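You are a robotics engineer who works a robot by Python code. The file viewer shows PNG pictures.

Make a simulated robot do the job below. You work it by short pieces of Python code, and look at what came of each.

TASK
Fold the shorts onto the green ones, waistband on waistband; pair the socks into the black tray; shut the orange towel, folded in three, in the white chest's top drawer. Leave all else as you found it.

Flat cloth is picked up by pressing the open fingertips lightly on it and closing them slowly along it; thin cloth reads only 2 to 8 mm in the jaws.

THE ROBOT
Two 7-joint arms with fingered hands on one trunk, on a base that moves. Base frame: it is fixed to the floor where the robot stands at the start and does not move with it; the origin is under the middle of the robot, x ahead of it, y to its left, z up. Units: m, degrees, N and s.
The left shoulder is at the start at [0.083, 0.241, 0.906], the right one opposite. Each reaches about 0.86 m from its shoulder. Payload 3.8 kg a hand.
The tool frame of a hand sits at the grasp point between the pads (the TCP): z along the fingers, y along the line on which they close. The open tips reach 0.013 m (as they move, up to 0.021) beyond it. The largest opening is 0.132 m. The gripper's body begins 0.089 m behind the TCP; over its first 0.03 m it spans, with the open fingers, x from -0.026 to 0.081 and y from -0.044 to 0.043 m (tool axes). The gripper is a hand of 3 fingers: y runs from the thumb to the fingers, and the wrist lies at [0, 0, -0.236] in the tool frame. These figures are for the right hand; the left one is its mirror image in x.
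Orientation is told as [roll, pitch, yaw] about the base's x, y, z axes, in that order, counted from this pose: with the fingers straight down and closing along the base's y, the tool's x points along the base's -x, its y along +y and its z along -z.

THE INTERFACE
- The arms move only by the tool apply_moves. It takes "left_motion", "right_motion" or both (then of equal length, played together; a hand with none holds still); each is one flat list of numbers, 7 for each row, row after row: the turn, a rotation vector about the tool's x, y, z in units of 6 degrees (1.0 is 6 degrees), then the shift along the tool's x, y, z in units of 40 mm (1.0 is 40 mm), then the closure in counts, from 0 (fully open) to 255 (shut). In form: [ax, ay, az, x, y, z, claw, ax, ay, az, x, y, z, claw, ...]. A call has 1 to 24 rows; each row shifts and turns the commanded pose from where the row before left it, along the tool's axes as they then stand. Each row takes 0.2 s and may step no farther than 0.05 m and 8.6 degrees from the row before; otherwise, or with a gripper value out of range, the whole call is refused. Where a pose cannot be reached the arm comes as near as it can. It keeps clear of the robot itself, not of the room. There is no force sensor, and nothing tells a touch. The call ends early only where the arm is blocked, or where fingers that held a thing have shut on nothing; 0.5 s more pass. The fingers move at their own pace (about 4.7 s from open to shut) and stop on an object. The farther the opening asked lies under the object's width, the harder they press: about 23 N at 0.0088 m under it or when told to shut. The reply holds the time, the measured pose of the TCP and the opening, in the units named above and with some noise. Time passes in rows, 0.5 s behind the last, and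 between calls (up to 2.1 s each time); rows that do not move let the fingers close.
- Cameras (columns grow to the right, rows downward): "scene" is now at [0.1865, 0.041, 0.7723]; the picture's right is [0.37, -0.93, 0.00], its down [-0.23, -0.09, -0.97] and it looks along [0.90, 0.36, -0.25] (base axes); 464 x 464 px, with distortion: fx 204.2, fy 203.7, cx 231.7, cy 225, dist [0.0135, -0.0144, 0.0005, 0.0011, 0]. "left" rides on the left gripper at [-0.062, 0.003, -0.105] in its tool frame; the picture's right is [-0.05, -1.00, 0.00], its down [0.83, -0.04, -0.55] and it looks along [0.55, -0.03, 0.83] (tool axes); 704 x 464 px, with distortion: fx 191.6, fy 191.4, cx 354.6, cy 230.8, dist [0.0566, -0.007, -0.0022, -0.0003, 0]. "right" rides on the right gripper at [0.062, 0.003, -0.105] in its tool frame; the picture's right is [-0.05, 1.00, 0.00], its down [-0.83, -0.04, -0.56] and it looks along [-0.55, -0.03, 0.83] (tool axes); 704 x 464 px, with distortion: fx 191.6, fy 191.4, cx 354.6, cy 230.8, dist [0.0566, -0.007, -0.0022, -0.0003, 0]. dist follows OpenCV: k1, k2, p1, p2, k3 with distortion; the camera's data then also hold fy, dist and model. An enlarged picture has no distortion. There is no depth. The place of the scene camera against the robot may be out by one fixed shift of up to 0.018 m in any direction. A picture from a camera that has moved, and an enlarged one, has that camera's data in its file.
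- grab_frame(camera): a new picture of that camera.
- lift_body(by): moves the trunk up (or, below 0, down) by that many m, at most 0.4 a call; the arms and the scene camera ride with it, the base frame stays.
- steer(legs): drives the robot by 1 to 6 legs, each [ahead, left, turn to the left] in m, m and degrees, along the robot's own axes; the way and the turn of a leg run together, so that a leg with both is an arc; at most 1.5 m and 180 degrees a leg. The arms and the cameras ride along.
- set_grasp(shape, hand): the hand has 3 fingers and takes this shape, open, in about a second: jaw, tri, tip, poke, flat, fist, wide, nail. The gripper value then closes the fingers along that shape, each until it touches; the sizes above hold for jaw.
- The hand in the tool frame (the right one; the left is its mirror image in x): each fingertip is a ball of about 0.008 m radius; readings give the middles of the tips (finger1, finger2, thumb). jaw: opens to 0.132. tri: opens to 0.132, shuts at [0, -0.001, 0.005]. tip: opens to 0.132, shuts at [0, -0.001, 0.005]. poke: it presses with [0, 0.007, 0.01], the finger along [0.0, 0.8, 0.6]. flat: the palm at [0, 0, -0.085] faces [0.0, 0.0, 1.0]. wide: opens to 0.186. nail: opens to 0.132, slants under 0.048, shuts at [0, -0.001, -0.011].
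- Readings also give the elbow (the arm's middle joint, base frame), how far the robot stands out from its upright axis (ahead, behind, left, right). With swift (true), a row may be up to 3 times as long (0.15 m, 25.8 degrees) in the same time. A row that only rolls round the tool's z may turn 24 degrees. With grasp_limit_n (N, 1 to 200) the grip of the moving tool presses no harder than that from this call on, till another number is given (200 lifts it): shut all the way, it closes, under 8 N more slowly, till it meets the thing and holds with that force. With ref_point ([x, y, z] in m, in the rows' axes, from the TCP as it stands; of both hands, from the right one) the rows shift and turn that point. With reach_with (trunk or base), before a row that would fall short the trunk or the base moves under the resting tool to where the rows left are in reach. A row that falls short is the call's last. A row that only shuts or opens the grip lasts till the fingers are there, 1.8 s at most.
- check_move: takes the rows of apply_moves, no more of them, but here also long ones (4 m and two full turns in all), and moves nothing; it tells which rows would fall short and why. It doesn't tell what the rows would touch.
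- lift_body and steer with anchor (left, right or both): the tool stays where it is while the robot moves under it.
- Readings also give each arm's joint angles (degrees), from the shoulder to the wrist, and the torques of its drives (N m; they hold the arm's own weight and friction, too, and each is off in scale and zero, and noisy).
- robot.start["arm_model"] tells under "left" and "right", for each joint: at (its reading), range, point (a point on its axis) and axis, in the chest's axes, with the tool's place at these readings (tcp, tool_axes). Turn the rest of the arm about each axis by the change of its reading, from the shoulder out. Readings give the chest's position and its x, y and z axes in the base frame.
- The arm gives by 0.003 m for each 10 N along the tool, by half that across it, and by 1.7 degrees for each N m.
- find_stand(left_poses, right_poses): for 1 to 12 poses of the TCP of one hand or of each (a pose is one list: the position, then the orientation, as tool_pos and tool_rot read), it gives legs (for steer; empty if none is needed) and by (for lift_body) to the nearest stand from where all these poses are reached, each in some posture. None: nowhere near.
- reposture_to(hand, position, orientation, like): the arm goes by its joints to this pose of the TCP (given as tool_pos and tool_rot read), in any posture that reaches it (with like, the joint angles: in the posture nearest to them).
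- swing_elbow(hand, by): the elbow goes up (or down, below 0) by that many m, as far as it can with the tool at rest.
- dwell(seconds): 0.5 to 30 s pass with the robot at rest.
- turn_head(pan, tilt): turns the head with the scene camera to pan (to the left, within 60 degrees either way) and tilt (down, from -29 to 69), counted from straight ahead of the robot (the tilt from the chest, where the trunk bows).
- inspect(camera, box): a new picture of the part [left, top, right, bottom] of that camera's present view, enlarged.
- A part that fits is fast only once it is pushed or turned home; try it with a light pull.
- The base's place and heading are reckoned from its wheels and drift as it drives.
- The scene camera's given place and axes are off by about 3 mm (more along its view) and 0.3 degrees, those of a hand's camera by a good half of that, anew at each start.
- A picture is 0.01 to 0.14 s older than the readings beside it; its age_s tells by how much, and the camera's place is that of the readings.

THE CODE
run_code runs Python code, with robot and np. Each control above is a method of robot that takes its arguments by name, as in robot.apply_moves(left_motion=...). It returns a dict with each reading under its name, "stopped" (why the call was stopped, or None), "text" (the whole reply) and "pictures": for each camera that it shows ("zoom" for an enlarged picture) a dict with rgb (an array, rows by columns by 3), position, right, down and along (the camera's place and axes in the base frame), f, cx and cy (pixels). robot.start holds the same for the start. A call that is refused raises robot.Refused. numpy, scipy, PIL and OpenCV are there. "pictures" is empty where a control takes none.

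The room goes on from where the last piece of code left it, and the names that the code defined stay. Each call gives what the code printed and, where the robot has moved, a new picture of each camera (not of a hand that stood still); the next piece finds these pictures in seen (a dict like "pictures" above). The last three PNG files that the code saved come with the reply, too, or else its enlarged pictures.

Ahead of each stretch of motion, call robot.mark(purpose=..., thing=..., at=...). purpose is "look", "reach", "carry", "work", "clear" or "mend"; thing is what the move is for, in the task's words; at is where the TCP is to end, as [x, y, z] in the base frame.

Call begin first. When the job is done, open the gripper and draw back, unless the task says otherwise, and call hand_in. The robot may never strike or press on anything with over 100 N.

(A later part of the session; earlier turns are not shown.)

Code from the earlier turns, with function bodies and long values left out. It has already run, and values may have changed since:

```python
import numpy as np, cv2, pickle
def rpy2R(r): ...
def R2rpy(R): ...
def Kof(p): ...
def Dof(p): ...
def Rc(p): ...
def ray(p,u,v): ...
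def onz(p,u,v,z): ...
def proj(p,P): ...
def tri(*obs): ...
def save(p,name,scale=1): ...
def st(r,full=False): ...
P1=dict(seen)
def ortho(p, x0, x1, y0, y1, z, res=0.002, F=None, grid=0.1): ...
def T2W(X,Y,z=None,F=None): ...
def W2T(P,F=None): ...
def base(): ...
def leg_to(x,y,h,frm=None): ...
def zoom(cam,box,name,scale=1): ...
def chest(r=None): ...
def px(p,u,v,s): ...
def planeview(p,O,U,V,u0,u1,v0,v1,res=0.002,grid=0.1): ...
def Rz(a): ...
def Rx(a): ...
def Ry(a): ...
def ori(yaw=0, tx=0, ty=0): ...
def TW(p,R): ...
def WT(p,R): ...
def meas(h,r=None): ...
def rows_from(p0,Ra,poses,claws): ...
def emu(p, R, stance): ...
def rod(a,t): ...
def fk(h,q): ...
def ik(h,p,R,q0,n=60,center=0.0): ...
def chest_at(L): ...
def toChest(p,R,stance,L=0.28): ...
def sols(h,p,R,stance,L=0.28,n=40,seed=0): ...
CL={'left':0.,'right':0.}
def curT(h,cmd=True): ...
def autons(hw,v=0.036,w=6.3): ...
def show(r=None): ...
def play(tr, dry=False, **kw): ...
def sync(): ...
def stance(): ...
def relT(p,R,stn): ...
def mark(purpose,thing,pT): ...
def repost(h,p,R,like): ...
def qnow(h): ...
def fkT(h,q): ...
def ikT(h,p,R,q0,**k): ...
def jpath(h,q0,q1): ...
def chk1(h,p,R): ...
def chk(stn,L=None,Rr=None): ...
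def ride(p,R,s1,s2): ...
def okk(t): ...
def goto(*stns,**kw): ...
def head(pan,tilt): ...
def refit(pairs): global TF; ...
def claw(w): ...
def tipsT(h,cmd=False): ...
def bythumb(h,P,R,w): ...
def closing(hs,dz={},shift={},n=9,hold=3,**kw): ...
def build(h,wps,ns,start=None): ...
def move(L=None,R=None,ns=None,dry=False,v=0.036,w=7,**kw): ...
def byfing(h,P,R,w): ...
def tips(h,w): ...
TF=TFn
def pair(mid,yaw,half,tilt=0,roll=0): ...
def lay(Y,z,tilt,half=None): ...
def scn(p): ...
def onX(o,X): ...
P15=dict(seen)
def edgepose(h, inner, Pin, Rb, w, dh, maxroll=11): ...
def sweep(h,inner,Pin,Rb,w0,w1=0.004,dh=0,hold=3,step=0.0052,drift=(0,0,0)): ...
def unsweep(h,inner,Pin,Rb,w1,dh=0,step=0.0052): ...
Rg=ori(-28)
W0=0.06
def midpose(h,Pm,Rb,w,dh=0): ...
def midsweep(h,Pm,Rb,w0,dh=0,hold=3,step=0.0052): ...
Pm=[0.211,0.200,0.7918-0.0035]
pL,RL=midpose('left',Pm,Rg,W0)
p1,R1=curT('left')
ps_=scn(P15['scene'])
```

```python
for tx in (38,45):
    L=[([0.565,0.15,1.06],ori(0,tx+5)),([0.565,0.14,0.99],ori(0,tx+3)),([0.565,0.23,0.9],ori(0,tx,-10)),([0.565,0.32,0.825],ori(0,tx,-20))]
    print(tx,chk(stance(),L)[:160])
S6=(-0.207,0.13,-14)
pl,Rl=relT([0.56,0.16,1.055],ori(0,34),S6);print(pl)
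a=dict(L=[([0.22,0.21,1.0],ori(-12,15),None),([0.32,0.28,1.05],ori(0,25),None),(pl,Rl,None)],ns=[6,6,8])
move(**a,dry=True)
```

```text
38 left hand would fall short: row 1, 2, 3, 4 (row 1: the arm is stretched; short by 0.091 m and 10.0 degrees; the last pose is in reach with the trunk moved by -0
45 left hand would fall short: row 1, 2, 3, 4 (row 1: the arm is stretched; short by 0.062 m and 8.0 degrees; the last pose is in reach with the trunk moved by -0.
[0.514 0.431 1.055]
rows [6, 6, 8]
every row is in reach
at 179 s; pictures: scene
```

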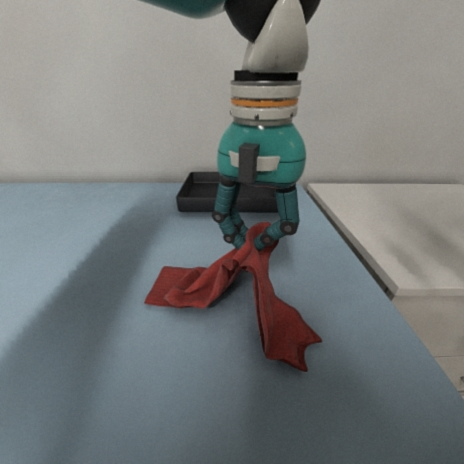

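```python
r=move(**a)
zs=zoom('scene',[80,60,260,240],'a.png',2)
r=goto(S6);sync()
zs=zoom('scene',[80,60,260,240],'b.png',2)
```

```text
t 183.4 stopped None stance [-0.228  0.234] -1.4 trunk [-0.479, 0.003]
  left [0.514 0.432 1.055] dev mm [0.2 0.5 0.1] deg [-0.3 -0.1 -0.3] w 0.0083 q [ 100   40  -82   50 -104   67  -40]
  right [ 0.12 -0.06  0.95] dev mm [0.1 0.4 0.3] deg [ 0.3 -0.1 -0.2] w 0.0486 q [ 67  84 -58 127  92 -85 -12]
t 188.0 stopped stopped in leg 1: the robot was blocked (the scanner: something stands in the base's way); the commanded pose is now the measured one stance [-0.221  0.201] -4.8 trunk [-0.479, 0.003]
  left [0.534 0.354 1.055] dev mm [3.2 0.6 0.1] deg [-0.2 -0.  -0.5] w 0.0083 q [ 100   40  -82   50 -104   67  -40]
  right [ 0.11  -0.111  0.95 ] dev mm [1.3 2.4 0.2] deg [ 0.3 -0.1 -0.5] w 0.0486 q [ 67  84 -58 127  92 -85 -12]
at 189 s; pictures: scene, right, left, a.png, b.png
```

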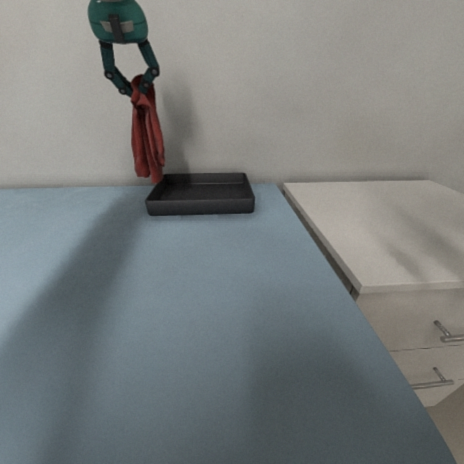

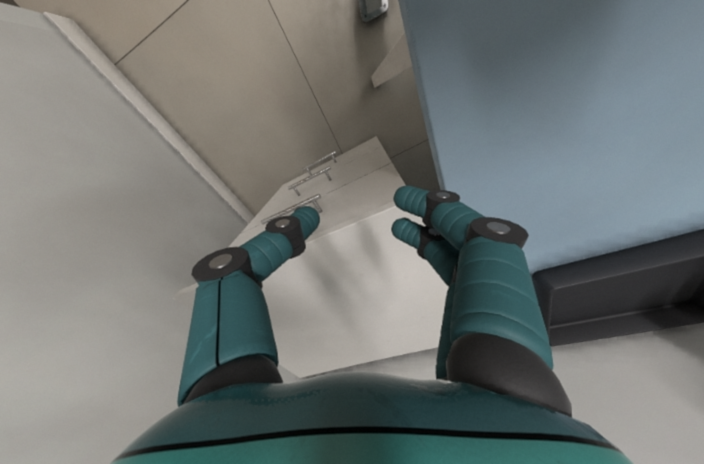

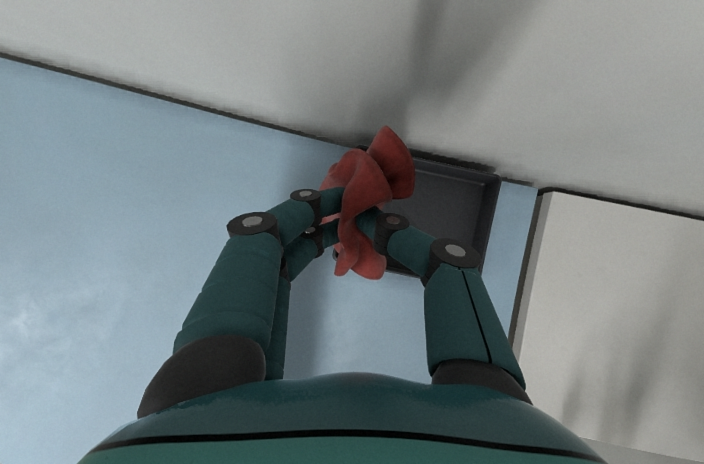

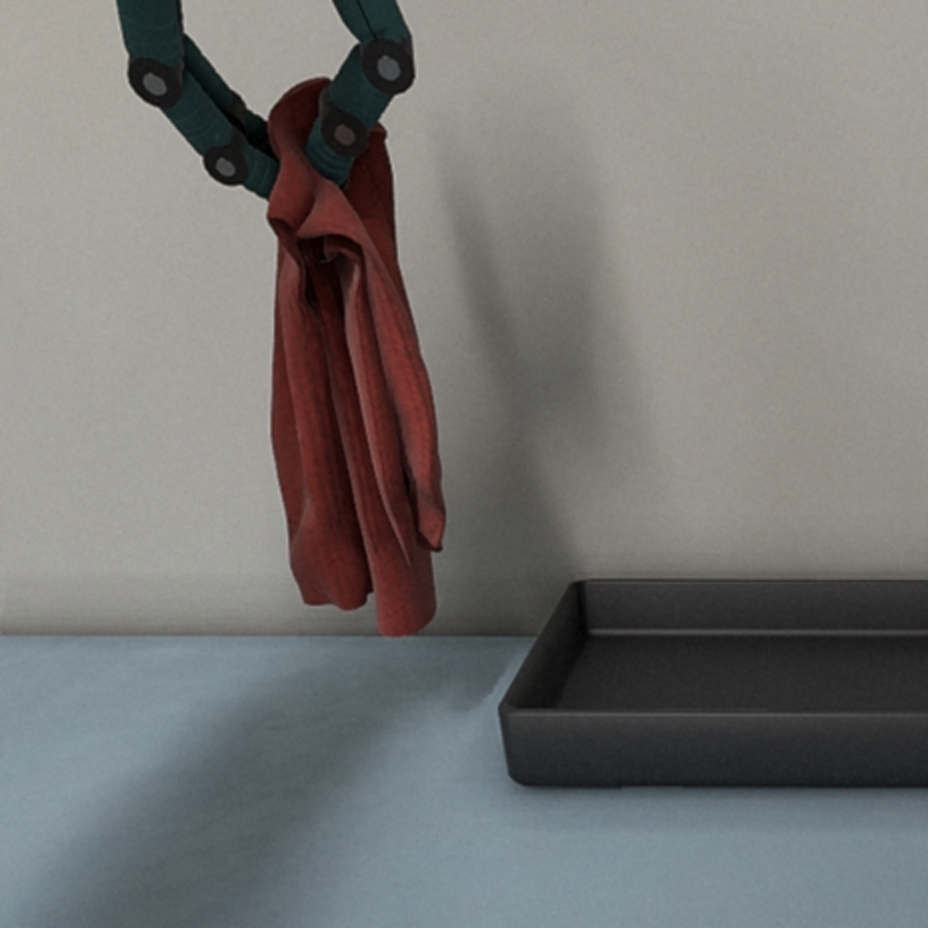

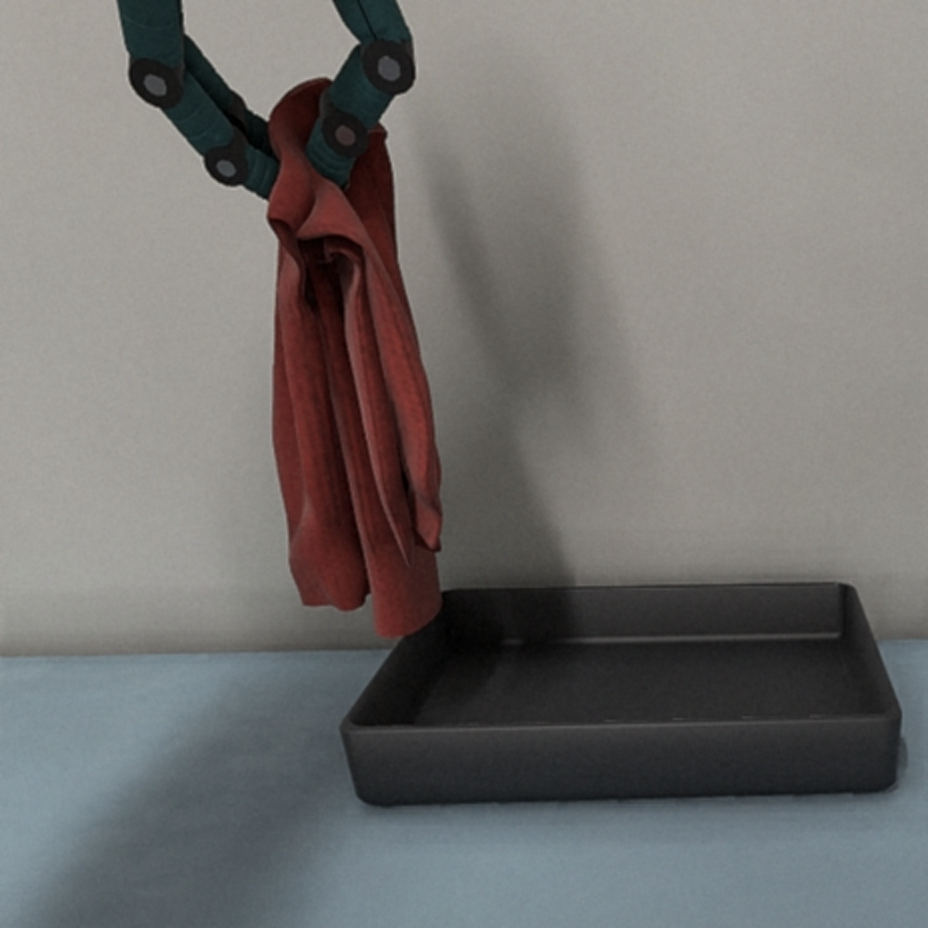

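```python
P20=dict(seen)
print('leg foot',W2T(onz(P20['right'],376,83,0.0)),'my foot',W2T(onz(P20['right'],372,20,0.0)))
for u,v in ((395,635),(330,605),(435,548)): print(onX(px(scn(zs),u,v,2),0.53))
for X in (0.55,0.565):
 for tx,ty in ((45,-15),(50,-20),(55,-20),(60,-20)):
    L=[([X,0.15,1.04],ori(0,tx+3,ty)),([X,0.14,0.98],ori(0,tx,ty)),([X,0.23,0.9],ori(0,tx-5,-20)),([X,0.32,0.825],ori(0,42,-20))]
    print(X,tx,ty,chk(stance(),L)[:150])
```

```text
leg foot [0.052 0.028 0.   ] my foot [-0.117  0.083  0.   ]
[0.53  0.348 0.853]
[0.53  0.378 0.87 ]
[0.53  0.319 0.899]
0.55 45 -15 every row is in reach
0.55 50 -20 every row is in reach
0.55 55 -20 every row is in reach
0.55 60 -20 every row is in reach
0.565 45 -15 every row is in reach
0.565 50 -20 every row is in reach
0.565 55 -20 every row is in reach
0.565 60 -20 every row is in reach
at 189 s; pictures: scene
```

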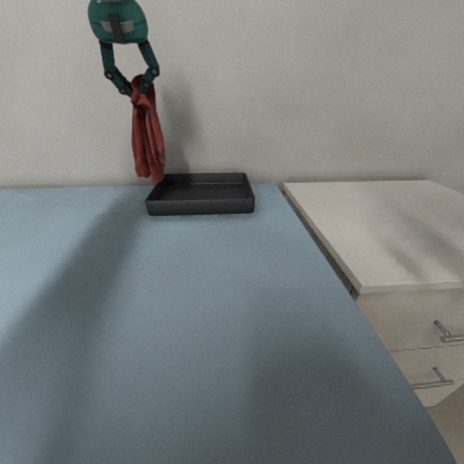

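```python
a=dict(L=[([0.555,0.19,1.05],ori(0,45,-12),None),([0.562,0.14,1.015],ori(0,46,-15),None)],ns=[8,5])
move(**a,dry=True)
r=move(**a)
zs=zoom('scene',[130,70,290,230],'b.png',2)
q1=zoom('left',[220,90,500,310],'a.png',1.2)
```

```text
rows [8, 5]
every row is in reach
t 192.2 stopped None stance [-0.221  0.201] -4.8 trunk [-0.479, 0.003]
  left [0.562 0.141 1.015] dev mm [-0.2  0.8  0. ] deg [ 0.1 -0.2 -0.1] w 0.0082 q [  98   15  -78   29 -109   42  -41]
  right [ 0.11  -0.111  0.95 ] dev mm [0.  0.1 0.1] deg [0. 0. 0.] w 0.0486 q [ 67  84 -58 127  92 -85 -12]
at 193 s; pictures: scene, left, b.png, a.png
```

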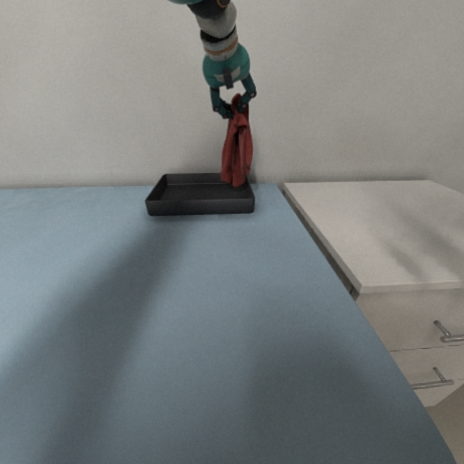

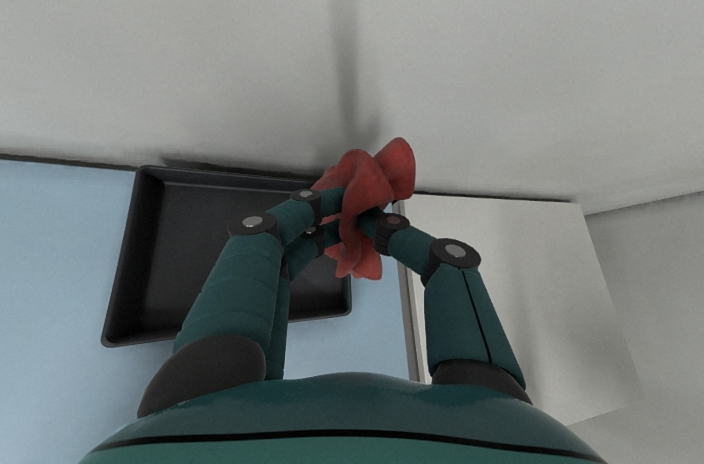

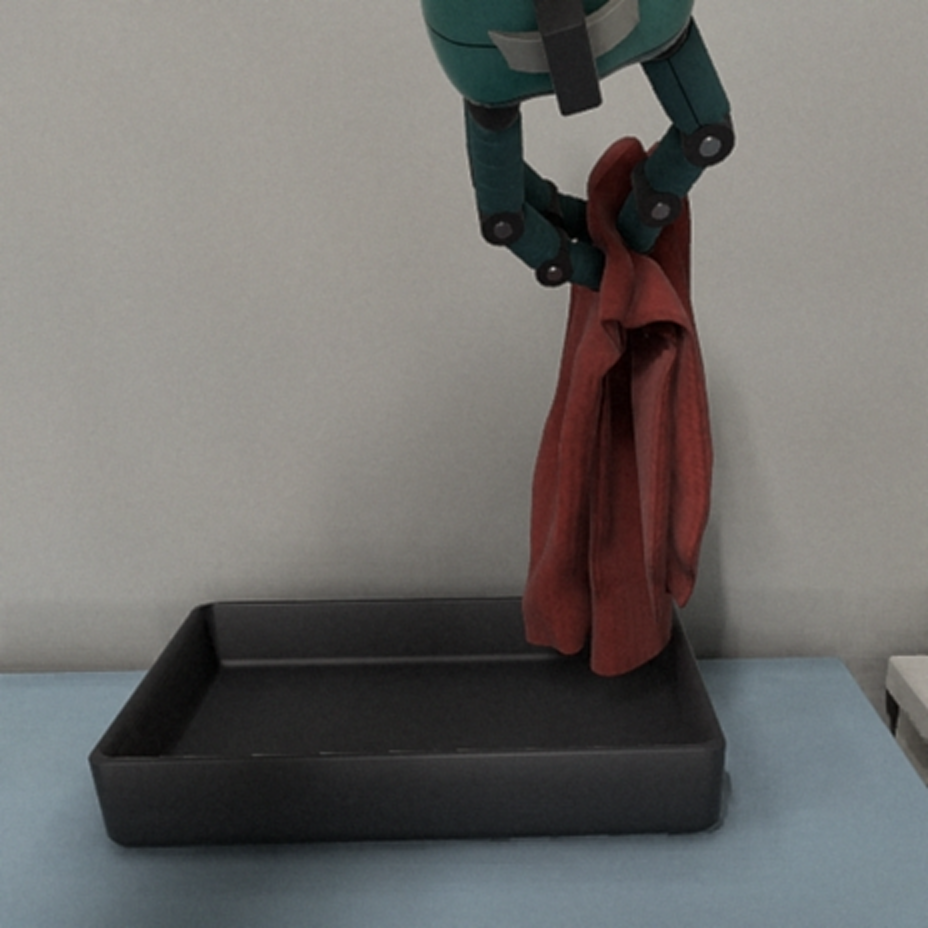

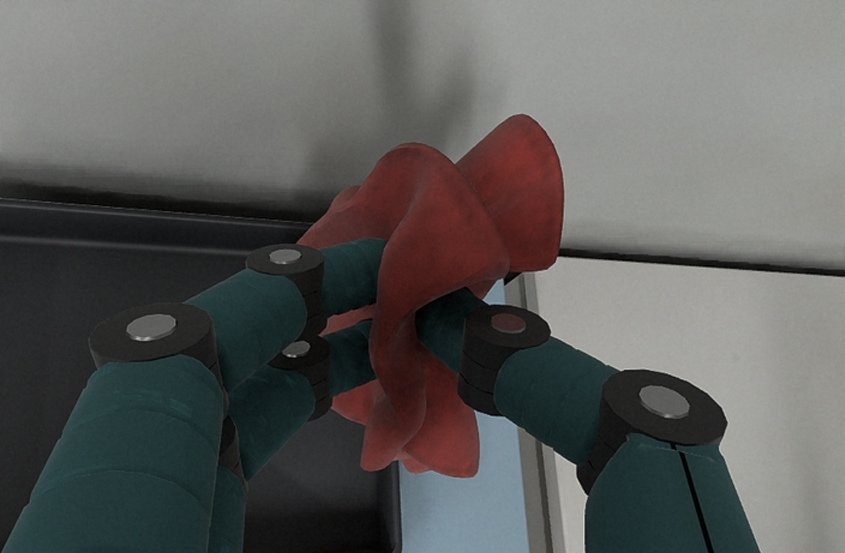

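```python
pl_=seen['left']
print('rim',[W2T(onz(pl_,u,v,0.824)) for u,v in ((102,345),(351,315),(139,165))])
print([onX(px(scn(zs),u,v,2),0.57) for u,v in ((620,675),(550,648),(683,605),(712,470))])
a=dict(L=[([0.562,0.142,0.985],ori(0,45,-15),None),([0.564,0.19,0.948],ori(0,43,-17),None),([0.566,0.26,0.885],ori(0,40,-20),None),([0.567,0.308,0.832],ori(0,36,-24),None)],ns=[3,4,5,5])
move(**a,dry=True)
r=move(**a)
zs=zoom('scene',[130,90,280,240],'b.png',2)
```

```text
rim [array([0.473, 0.373, 0.824]), array([0.466, 0.1  , 0.824]), array([0.686, 0.371, 0.824])]
[array([0.57 , 0.123, 0.821]), array([0.57 , 0.16 , 0.837]), array([0.57 , 0.092, 0.857]), array([0.57 , 0.08 , 0.923])]
rows [3, 4, 5, 5]
left hand would fall short: row 15, 16, 17 (row 15: the arm is stretched; short by 0.01 m and 1.0 degrees; the last pose is in reach with the trunk moved by -0.1 m; with reach_with the robot looks for a place from which the rows are in reach)
!! ['left hand out of reach, approached as far as the arm can: row 15 (row 15: the arm is stretched; short by 0.01 m and 1.0 degrees)'] None
t 197.1 stopped None stance [-0.221  0.201] -4.8 trunk [-0.479, 0.003]
  left [0.565 0.287 0.855] dev mm [ -1.7 -20.9  23.4] deg [ 1.7 -2.   0.9] w 0.008 q [ 81  16 -60   7 -80  36 -94]
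  right [ 0.11  -0.111  0.95 ] dev mm [-0.  -0.2  0.1] deg [0. 0. 0.] w 0.0486 q [ 67  84 -58 127  92 -85 -12]
Traceback (most recent call last):
  File "code86", line 6, in <module>
    r=move(**a)
  File "code36", line 23, in move
    return play(tr,dry,**kw)
  File "code16", line 52, in play
    raise RuntimeError('move ended early')
RuntimeError: move ended early
at 198 s; pictures: scene, left
```

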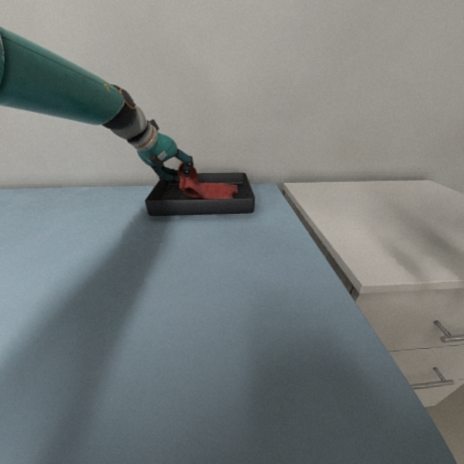

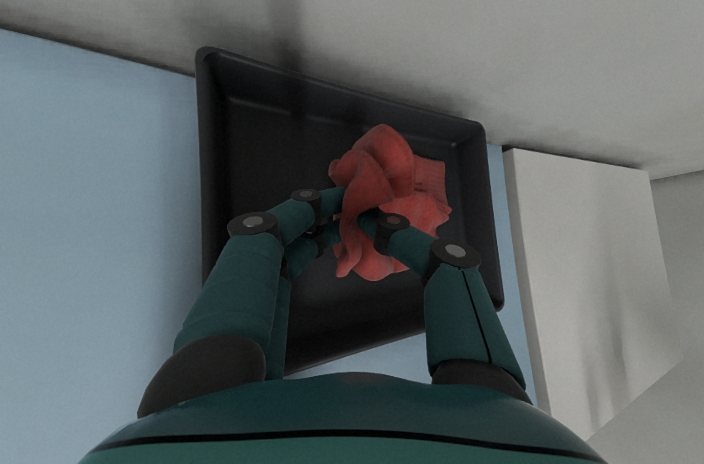

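```python
zs=zoom('scene',[130,110,270,250],'a.png',2)
CL['left']=255.
a=dict(L=[([0.562,0.306,0.834],ori(0,45,-16),None)],ns=[4])
t=chk(stance(),[x[:2] for x in a['L']]);print(t)
if okk(t): r=move(**a)
zs=zoom('scene',[130,110,270,250],'b.png',2)
```

```text
every row is in reach
t 203.2 stopped None stance [-0.221  0.201] -4.8 trunk [-0.479, 0.003]
  left [0.562 0.305 0.834] dev mm [ 0.4 -1.   0. ] deg [ 0.2 -0.   0. ] w 0.008 q [  76   28  -76   36 -108   25  -53]
  right [ 0.11  -0.111  0.95 ] dev mm [ 0.1 -0.   0. ] deg [0. 0. 0.] w 0.0486 q [ 67  84 -58 127  92 -85 -12]
at 204 s; pictures: scene, left, a.png, b.png
```

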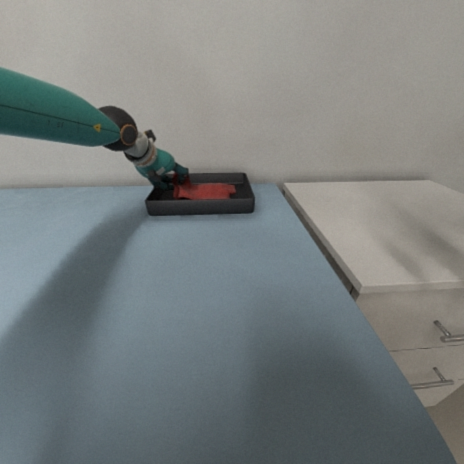

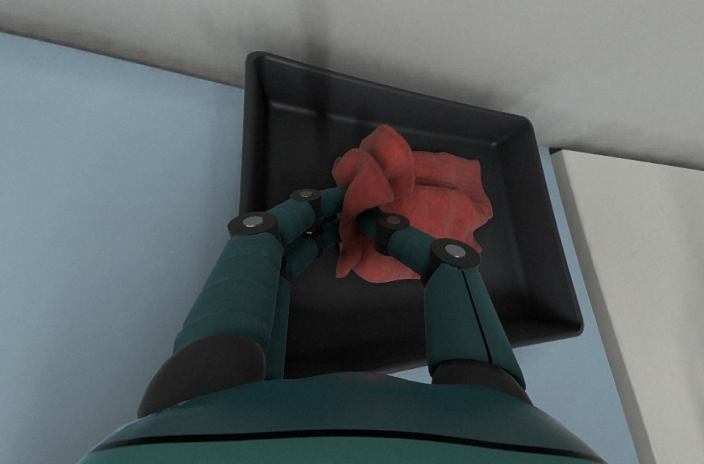

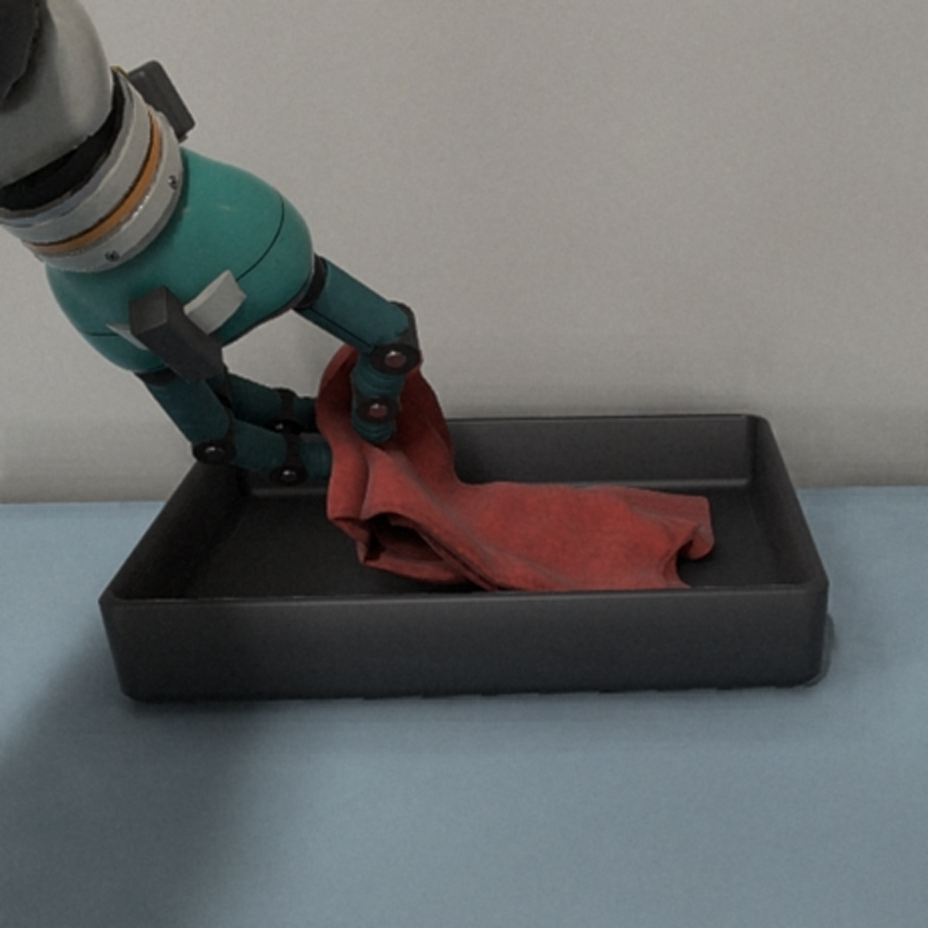

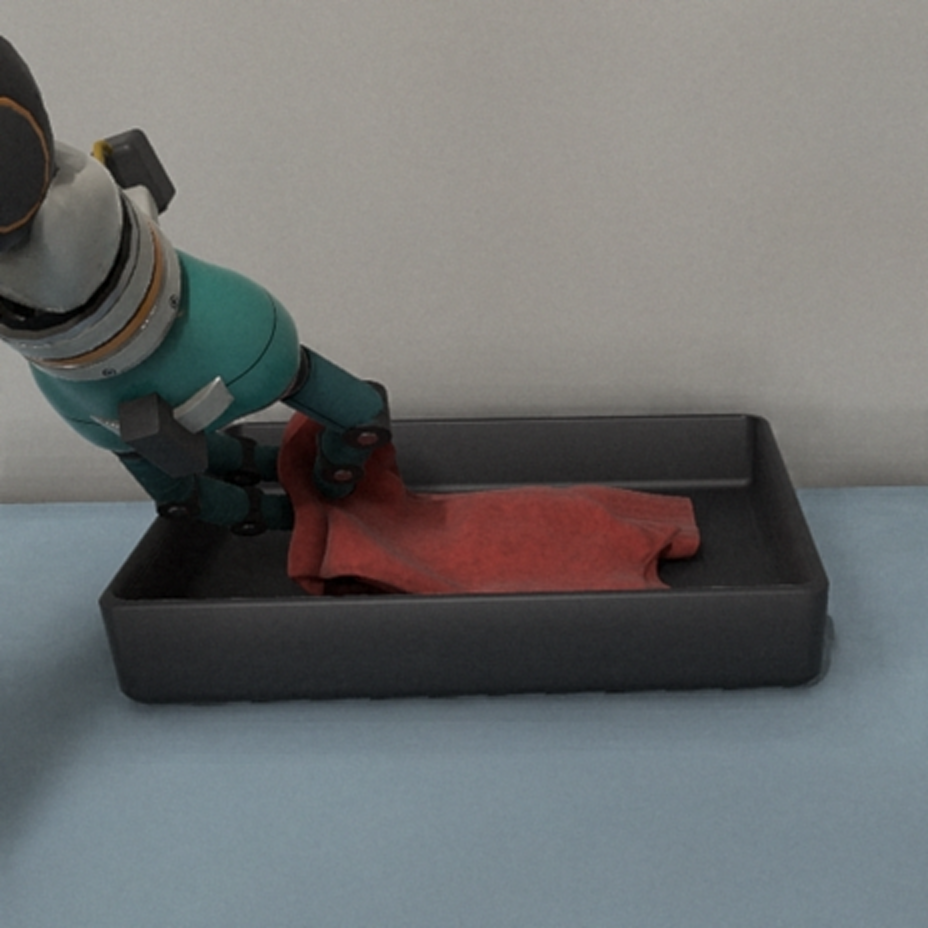

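```python
p1,R1=curT('left')
a=dict(L=[(p1+[0,-0.004,0.003],ori(0,45,-10),claw(0.04)),(None,None,None),(p1+[0,0.022,0.012],None,None),(p1+[-0.005,0.04,0.045],None,None),([0.50,0.30,0.97],ori(0,32,-5),None)],ns=[7,1,3,3,5])
t=chk(stance(),[(x[0],x[1] if x[1] is not None else ori(0,45,-10)) for x in a['L'] if x[0] is not None]);print(t)
mark('clear','the socks',[0.50,0.30,0.97])
if okk(t): r=move(**a)
zs=zoom('scene',[130,110,270,250],'b.png',2)
pl_=robot.grab_frame(camera='left')['pictures']['left']
save(ortho(pl_,0.42,0.72,0.05,0.42,0.79,0.0005,F=TF,grid=0.05),'c.png')
```

```text
every row is in reach
t 207.8 stopped None stance [-0.221  0.201] -4.8 trunk [-0.479, 0.003]
  left [0.499 0.299 0.97 ] dev mm [-0.9 -0.7 -0.4] deg [ 0.2  0.2 -0.2] w 0.0396 q [  91   41  -78   63 -108   59  -38]
  right [ 0.11  -0.111  0.95 ] dev mm [ 0.   0.  -0.2] deg [0. 0. 0.] w 0.0486 q [ 67  84 -58 127  92 -85 -12]
at 208 s; pictures: scene, left, b.png, c.png
```

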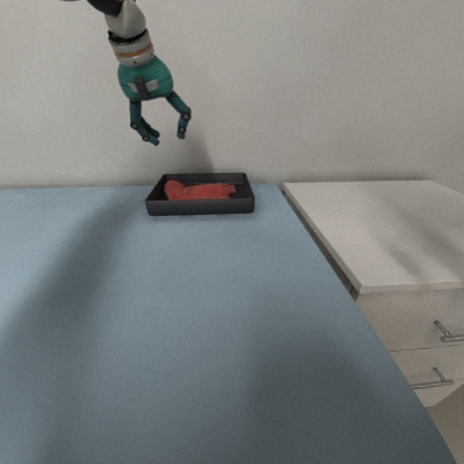

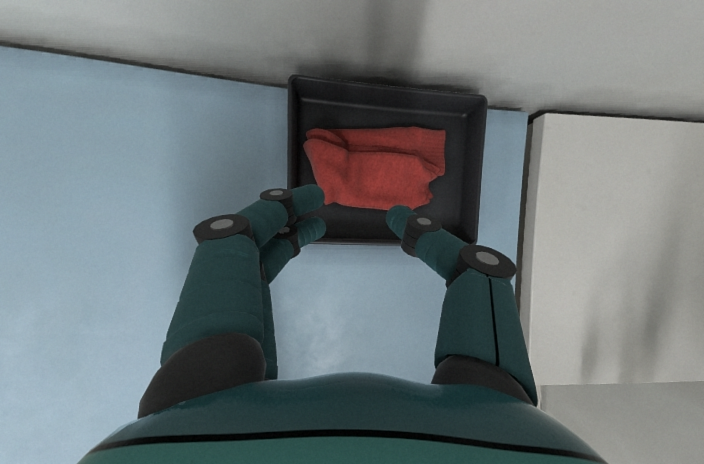

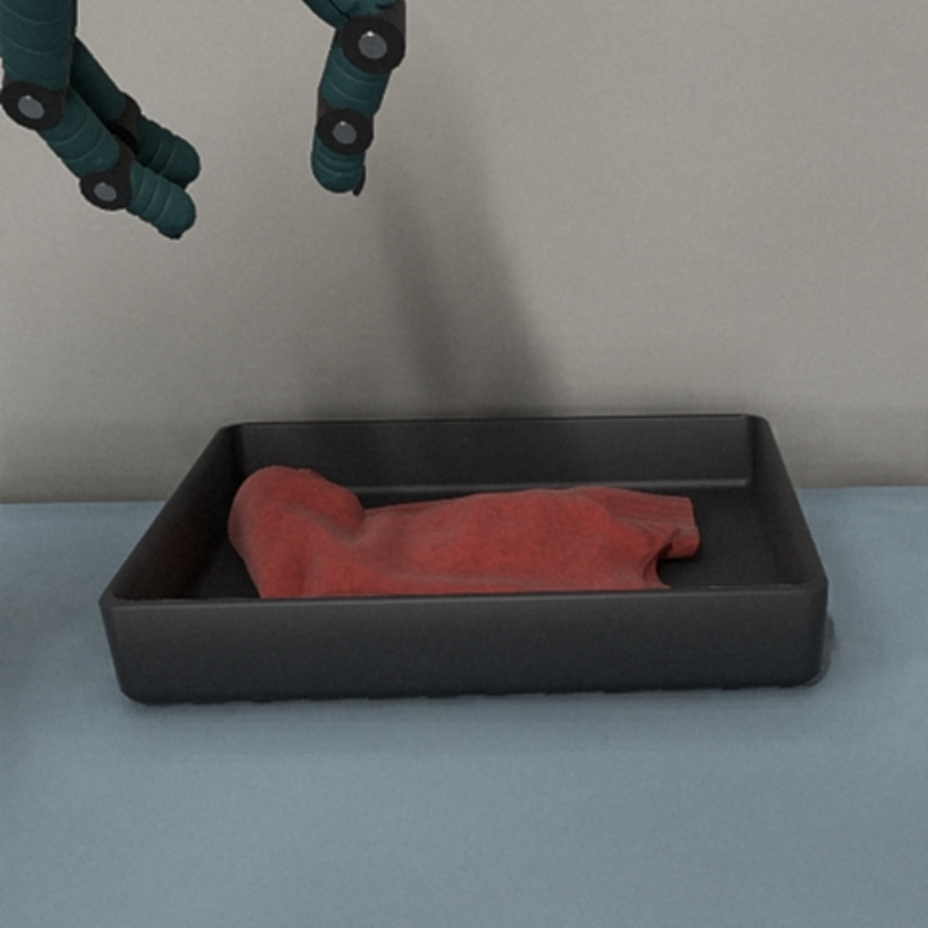

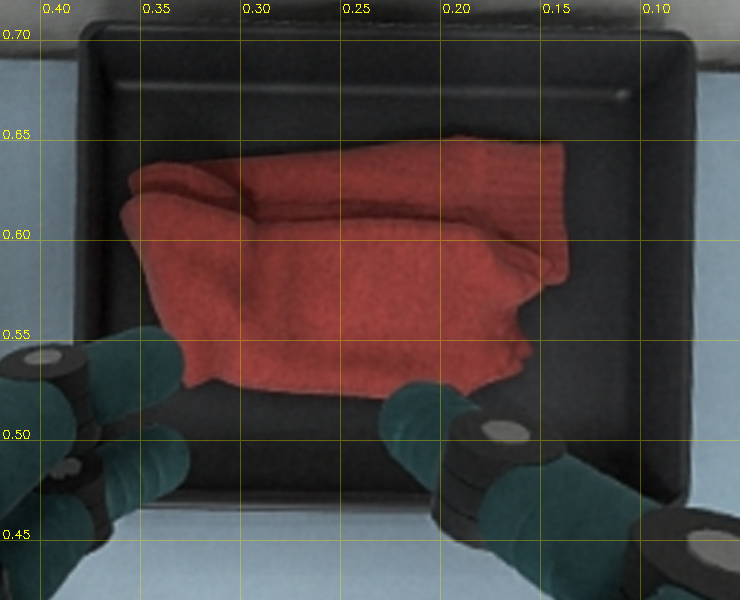

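```python
q1=zoom('left',[290,105,470,225],'a.png',1.5)
q2=zoom('scene',[160,160,245,245],'b.png',2)
```

```text
at 208 s; pictures: a.png, b.png
```

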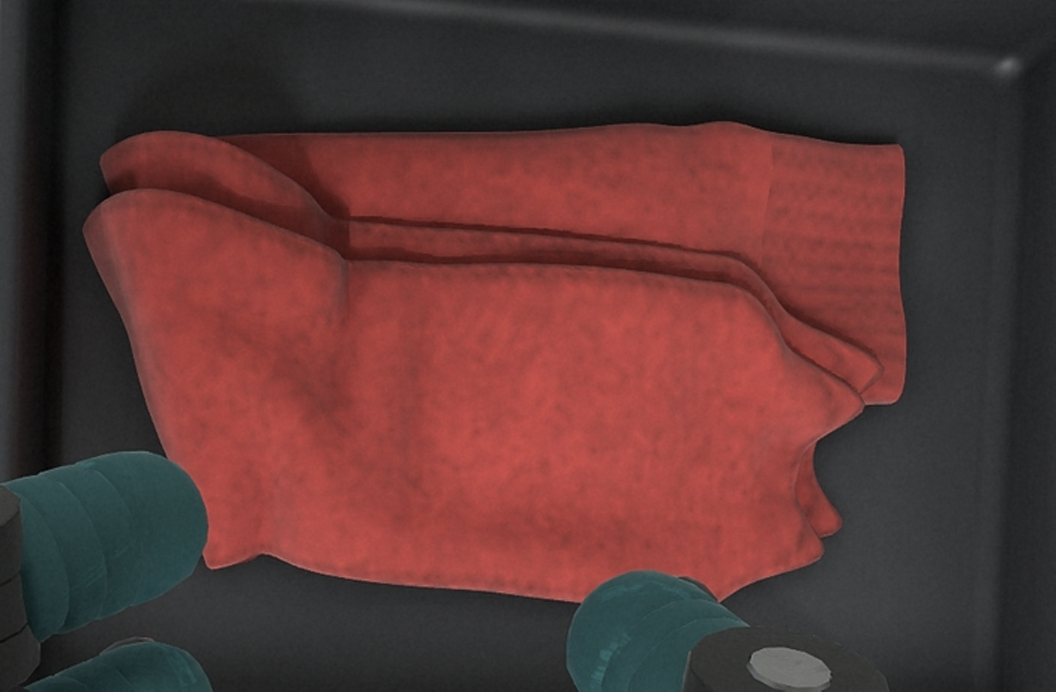

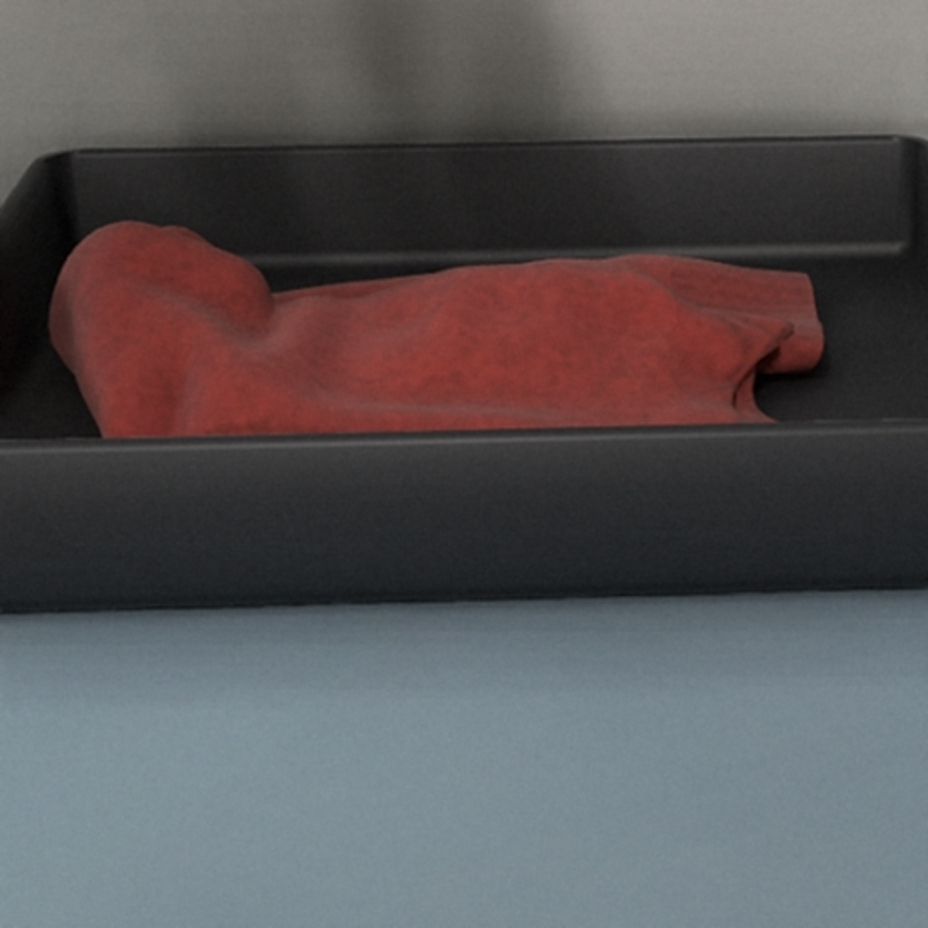

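```python
F0=(0.218,0.487,8.3)
print('wall',[W2T(onz(P1['right'],u,v,0.0),F0) for u,v in ((243,0),(285,140),(314,208))],[W2T(onz(P20['right'],u,v,0.0)) for u,v in ((75,15),(250,215))])
Hc=np.array([0.188,-0.319,0.652])
for S7 in ((-0.42,-0.06,0),(-0.40,-0.04,0),(-0.42,-0.10,0)):
  for tx in (60,68):
    Rh=ori(-90,tx)
    print(S7,tx,chk(S7,None,[(Hc+[-0.12,0,0.15],ori(-60,40)),(Hc+[-0.06,0,0.03],Rh),(Hc+[0.008,0,-0.004],Rh),(Hc+[-0.15,0,-0.004],Rh),(Hc+[-0.31,0,-0.004],Rh)])[:170])
```

```text
wall [array([-0.274, -0.894,  0.   ]), array([ 0.231, -0.934,  0.   ]), array([ 0.673, -0.906,  0.   ])] [array([-0.578, -0.867,  0.   ]), array([ 0.294, -0.919,  0.   ])]
(-0.42, -0.06, 0) 60 every row is in reach
(-0.42, -0.06, 0) 68 every row is in reach
(-0.4, -0.04, 0) 60 every row is in reach
(-0.4, -0.04, 0) 68 every row is in reach
(-0.42, -0.1, 0) 60 every row is in reach
(-0.42, -0.1, 0) 68 every row is in reach
at 208 s; pictures: scene
```

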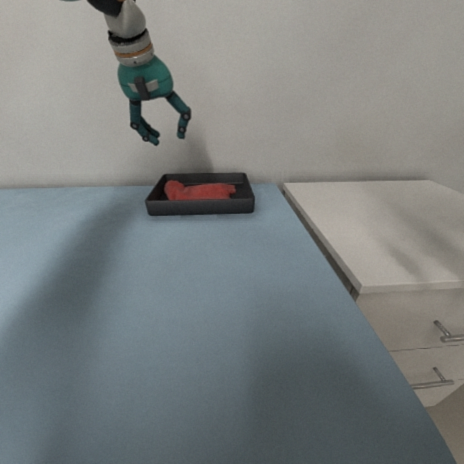

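```python
S7=(-0.41,-0.06,0)
mark('reach',"the white chest's top drawer",Hc)
r=goto((-0.37,0.15,-2),S7);sync()
Rh=ori(-90,66)
a=dict(R=[(Hc+[-0.17,0,0.16],ori(-65,40),claw(0.03)),(Hc+[-0.085,0,0.035],Rh,None)],ns=[8,7])
move(**a,dry=True)
```

```text
t 211.6 stopped None stance [-0.407 -0.06 ] 0.3 trunk [-0.479, 0.003]
  left [0.3   0.098 0.97 ] dev mm [-2.5 -5.1  0.1] deg [ 0.2  0.1 -0.4] w 0.0396 q [  91   41  -78   63 -108   59  -38]
  right [-0.054 -0.344  0.95 ] dev mm [-4.5 -2.8  0.1] deg [ 0.  -0.  -0.3] w 0.0486 q [ 67  84 -58 127  92 -85 -12]
rows [8, 7]
every row is in reach
at 212 s; pictures: scene, right, left
```

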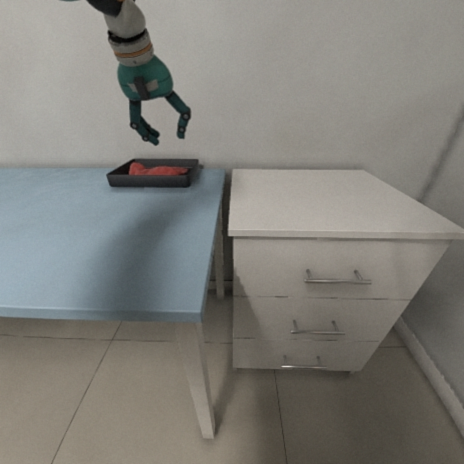

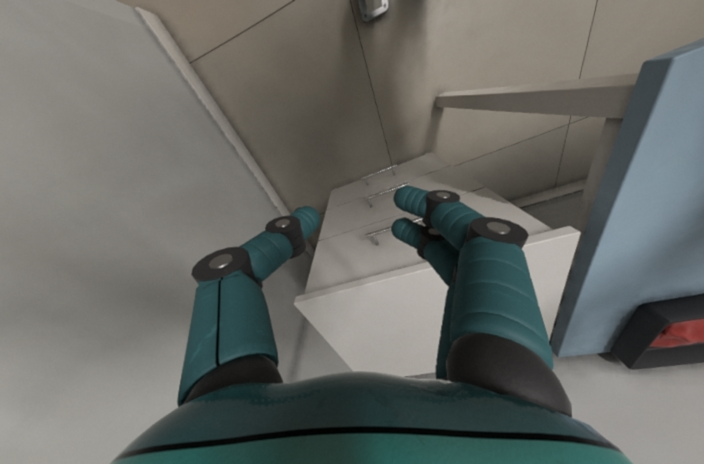

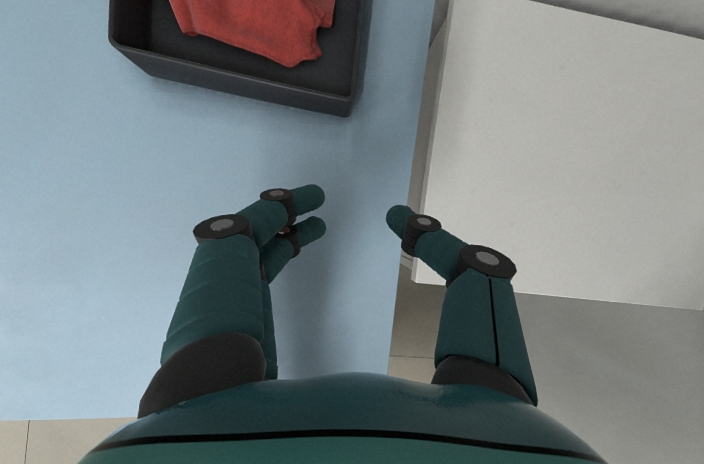

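```python
P21=dict(seen)
zs21=zoom('scene',[290,240,390,340],'a.png',2)
print([W2T(onz(scn(P21['scene']),u,v,0.652)) for u,v in ((304,281),(371,283))])
r=move(**a)
zr=zoom('right',[230,60,490,260],'b.png',1.5)
```

```text
[array([ 0.165, -0.24 ,  0.652]), array([ 0.159, -0.406,  0.652])]
t 215.0 stopped None stance [-0.407 -0.06 ] 0.3 trunk [-0.479, 0.003]
  left [0.3   0.099 0.971] dev mm [0.5 0.6 0.9] deg [ 0.  -0.1 -0. ] w 0.0396 q [  92   41  -78   63 -108   59  -38]
  right [ 0.104 -0.319  0.687] dev mm [ 1.  -0.4  0. ] deg [ 0.  -0.1  0. ] w 0.0318 q [ 17  39 -48  88 -45 -38  97]
at 215 s; pictures: scene, right, a.png, b.png
```

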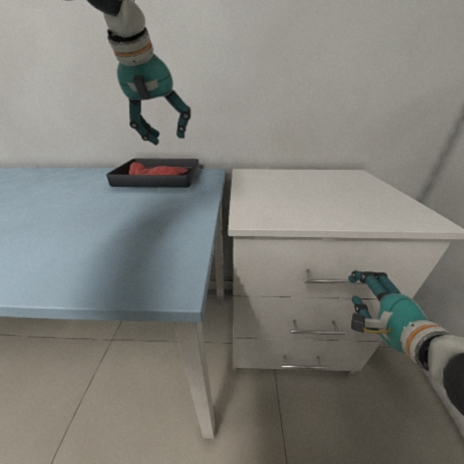

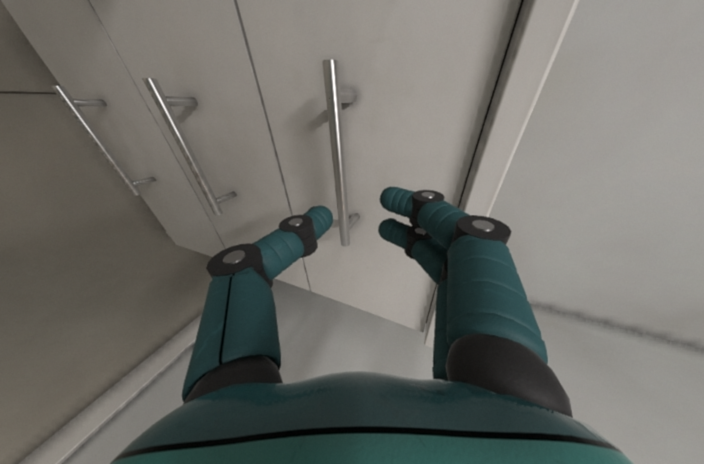

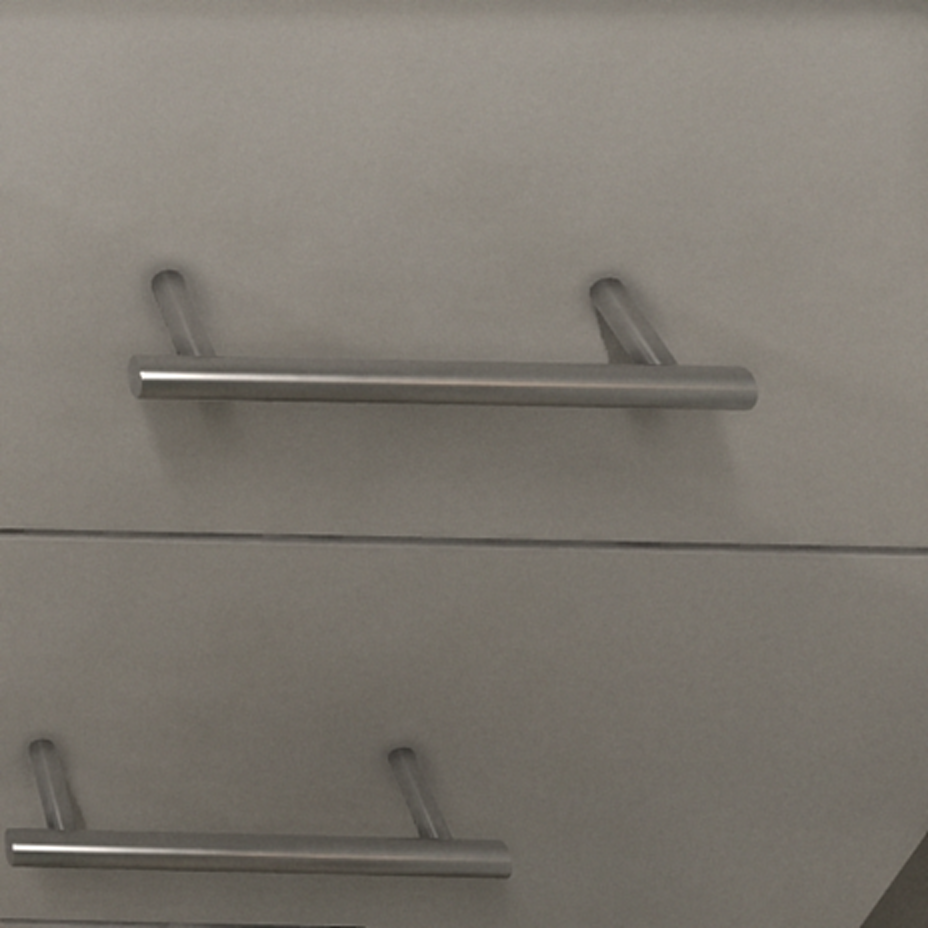

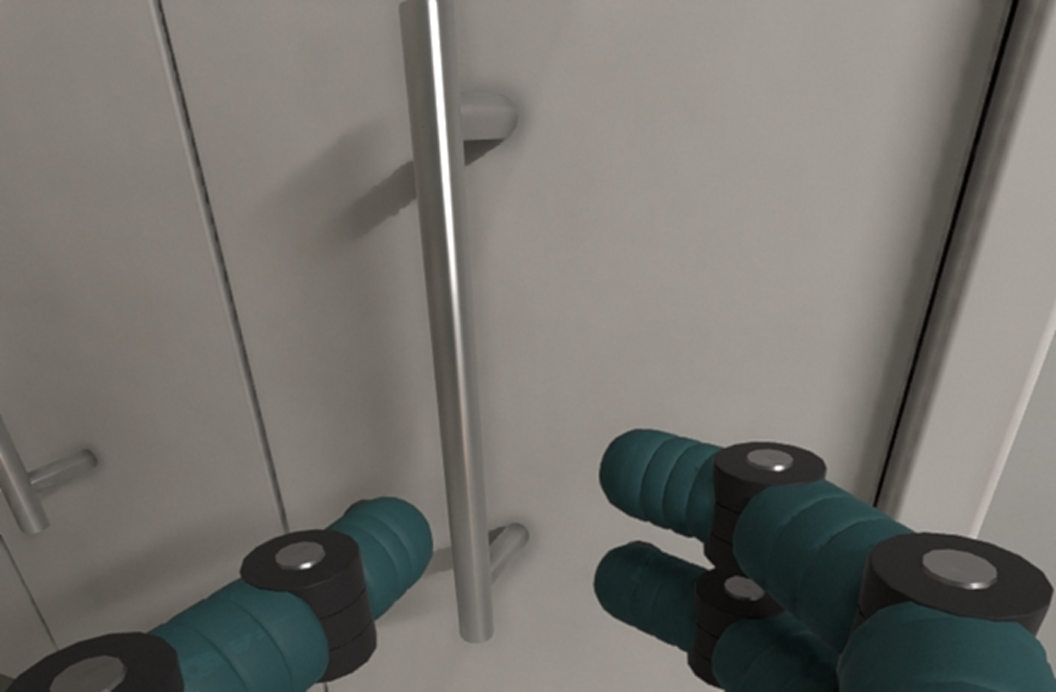

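```python
P22=dict(seen);sc=scn(zs21)
for nm,a_,b_ in (('L end',(P22['right'],330,60),px(sc,136,377,2)),('R end',px(zr,476,636,1.5),px(sc,750,389,2)),('L post',px(zr,503,115,1.5),px(sc,167,285,2)),('R post',px(zr,516,535,1.5),px(sc,606,293,2))):
    X,e=tri(a_,b_);print(nm,W2T(X).round(4),e)
print('with earlier right cam',W2T(tri(px(zr,476,636,1.5),(P21['right'],367,235))[0]))
for u,v in ((430,50),(476,636)): 
    print([onX(px(zr,u,v,1.5),X) for X in (0.17,0.18,0.19)])
print('table corner',W2T(onz(P21['right'],646,61,0.779)),'chest FL',W2T(onz(P21['right'],580,231,0.785)),W2T(onz(P21['left'],412,281,0.785)),'FR',W2T(onz(P21['right'],295,302,0.785)))
```

```text
L end [ 0.162 -0.238  0.653] [0.0032, 0.0032]
R end [ 0.183 -0.418  0.634] [0.0066, 0.0066]
L post [ 0.198 -0.257  0.652] [0.0038, 0.0038]
R post [ 0.209 -0.388  0.642] [0.0065, 0.0065]
with earlier right cam [ 0.171 -0.398  0.643]
[array([ 0.17 , -0.243,  0.646]), array([ 0.18 , -0.242,  0.64 ]), array([ 0.19 , -0.241,  0.635])]
[array([ 0.17 , -0.399,  0.643]), array([ 0.18 , -0.407,  0.637]), array([ 0.19 , -0.416,  0.631])]
table corner [-0.019 -0.031  0.779] chest FL [ 0.198 -0.049  0.785] [ 0.215 -0.027  0.785] FR [ 0.186 -0.582  0.785]
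at 215 s; pictures: none, as the robot has not moved
```

```python
Hc=np.array([0.172,-0.321,0.644]);zt_=Rh[:,2]
r=move(R=[(Hc-0.026*zt_,Rh,None)],ns=[4])
zr2=zoom('right',[230,0,490,290],'b.png',1.5)
```

```text
t 216.2 stopped None stance [-0.407 -0.06 ] 0.3 trunk [-0.479, 0.003]
  left [0.3   0.098 0.97 ] dev mm [ 0.   0.2 -0.1] deg [0. 0. 0.] w 0.0396 q [  91   41  -78   63 -108   59  -38]
  right [ 0.149 -0.321  0.655] dev mm [ 0.9 -0.4  0.2] deg [-0.1 -0.   0. ] w 0.0318 q [ 23  32 -46  71 -52 -30 104]
at 216 s; pictures: scene, right, b.png
```

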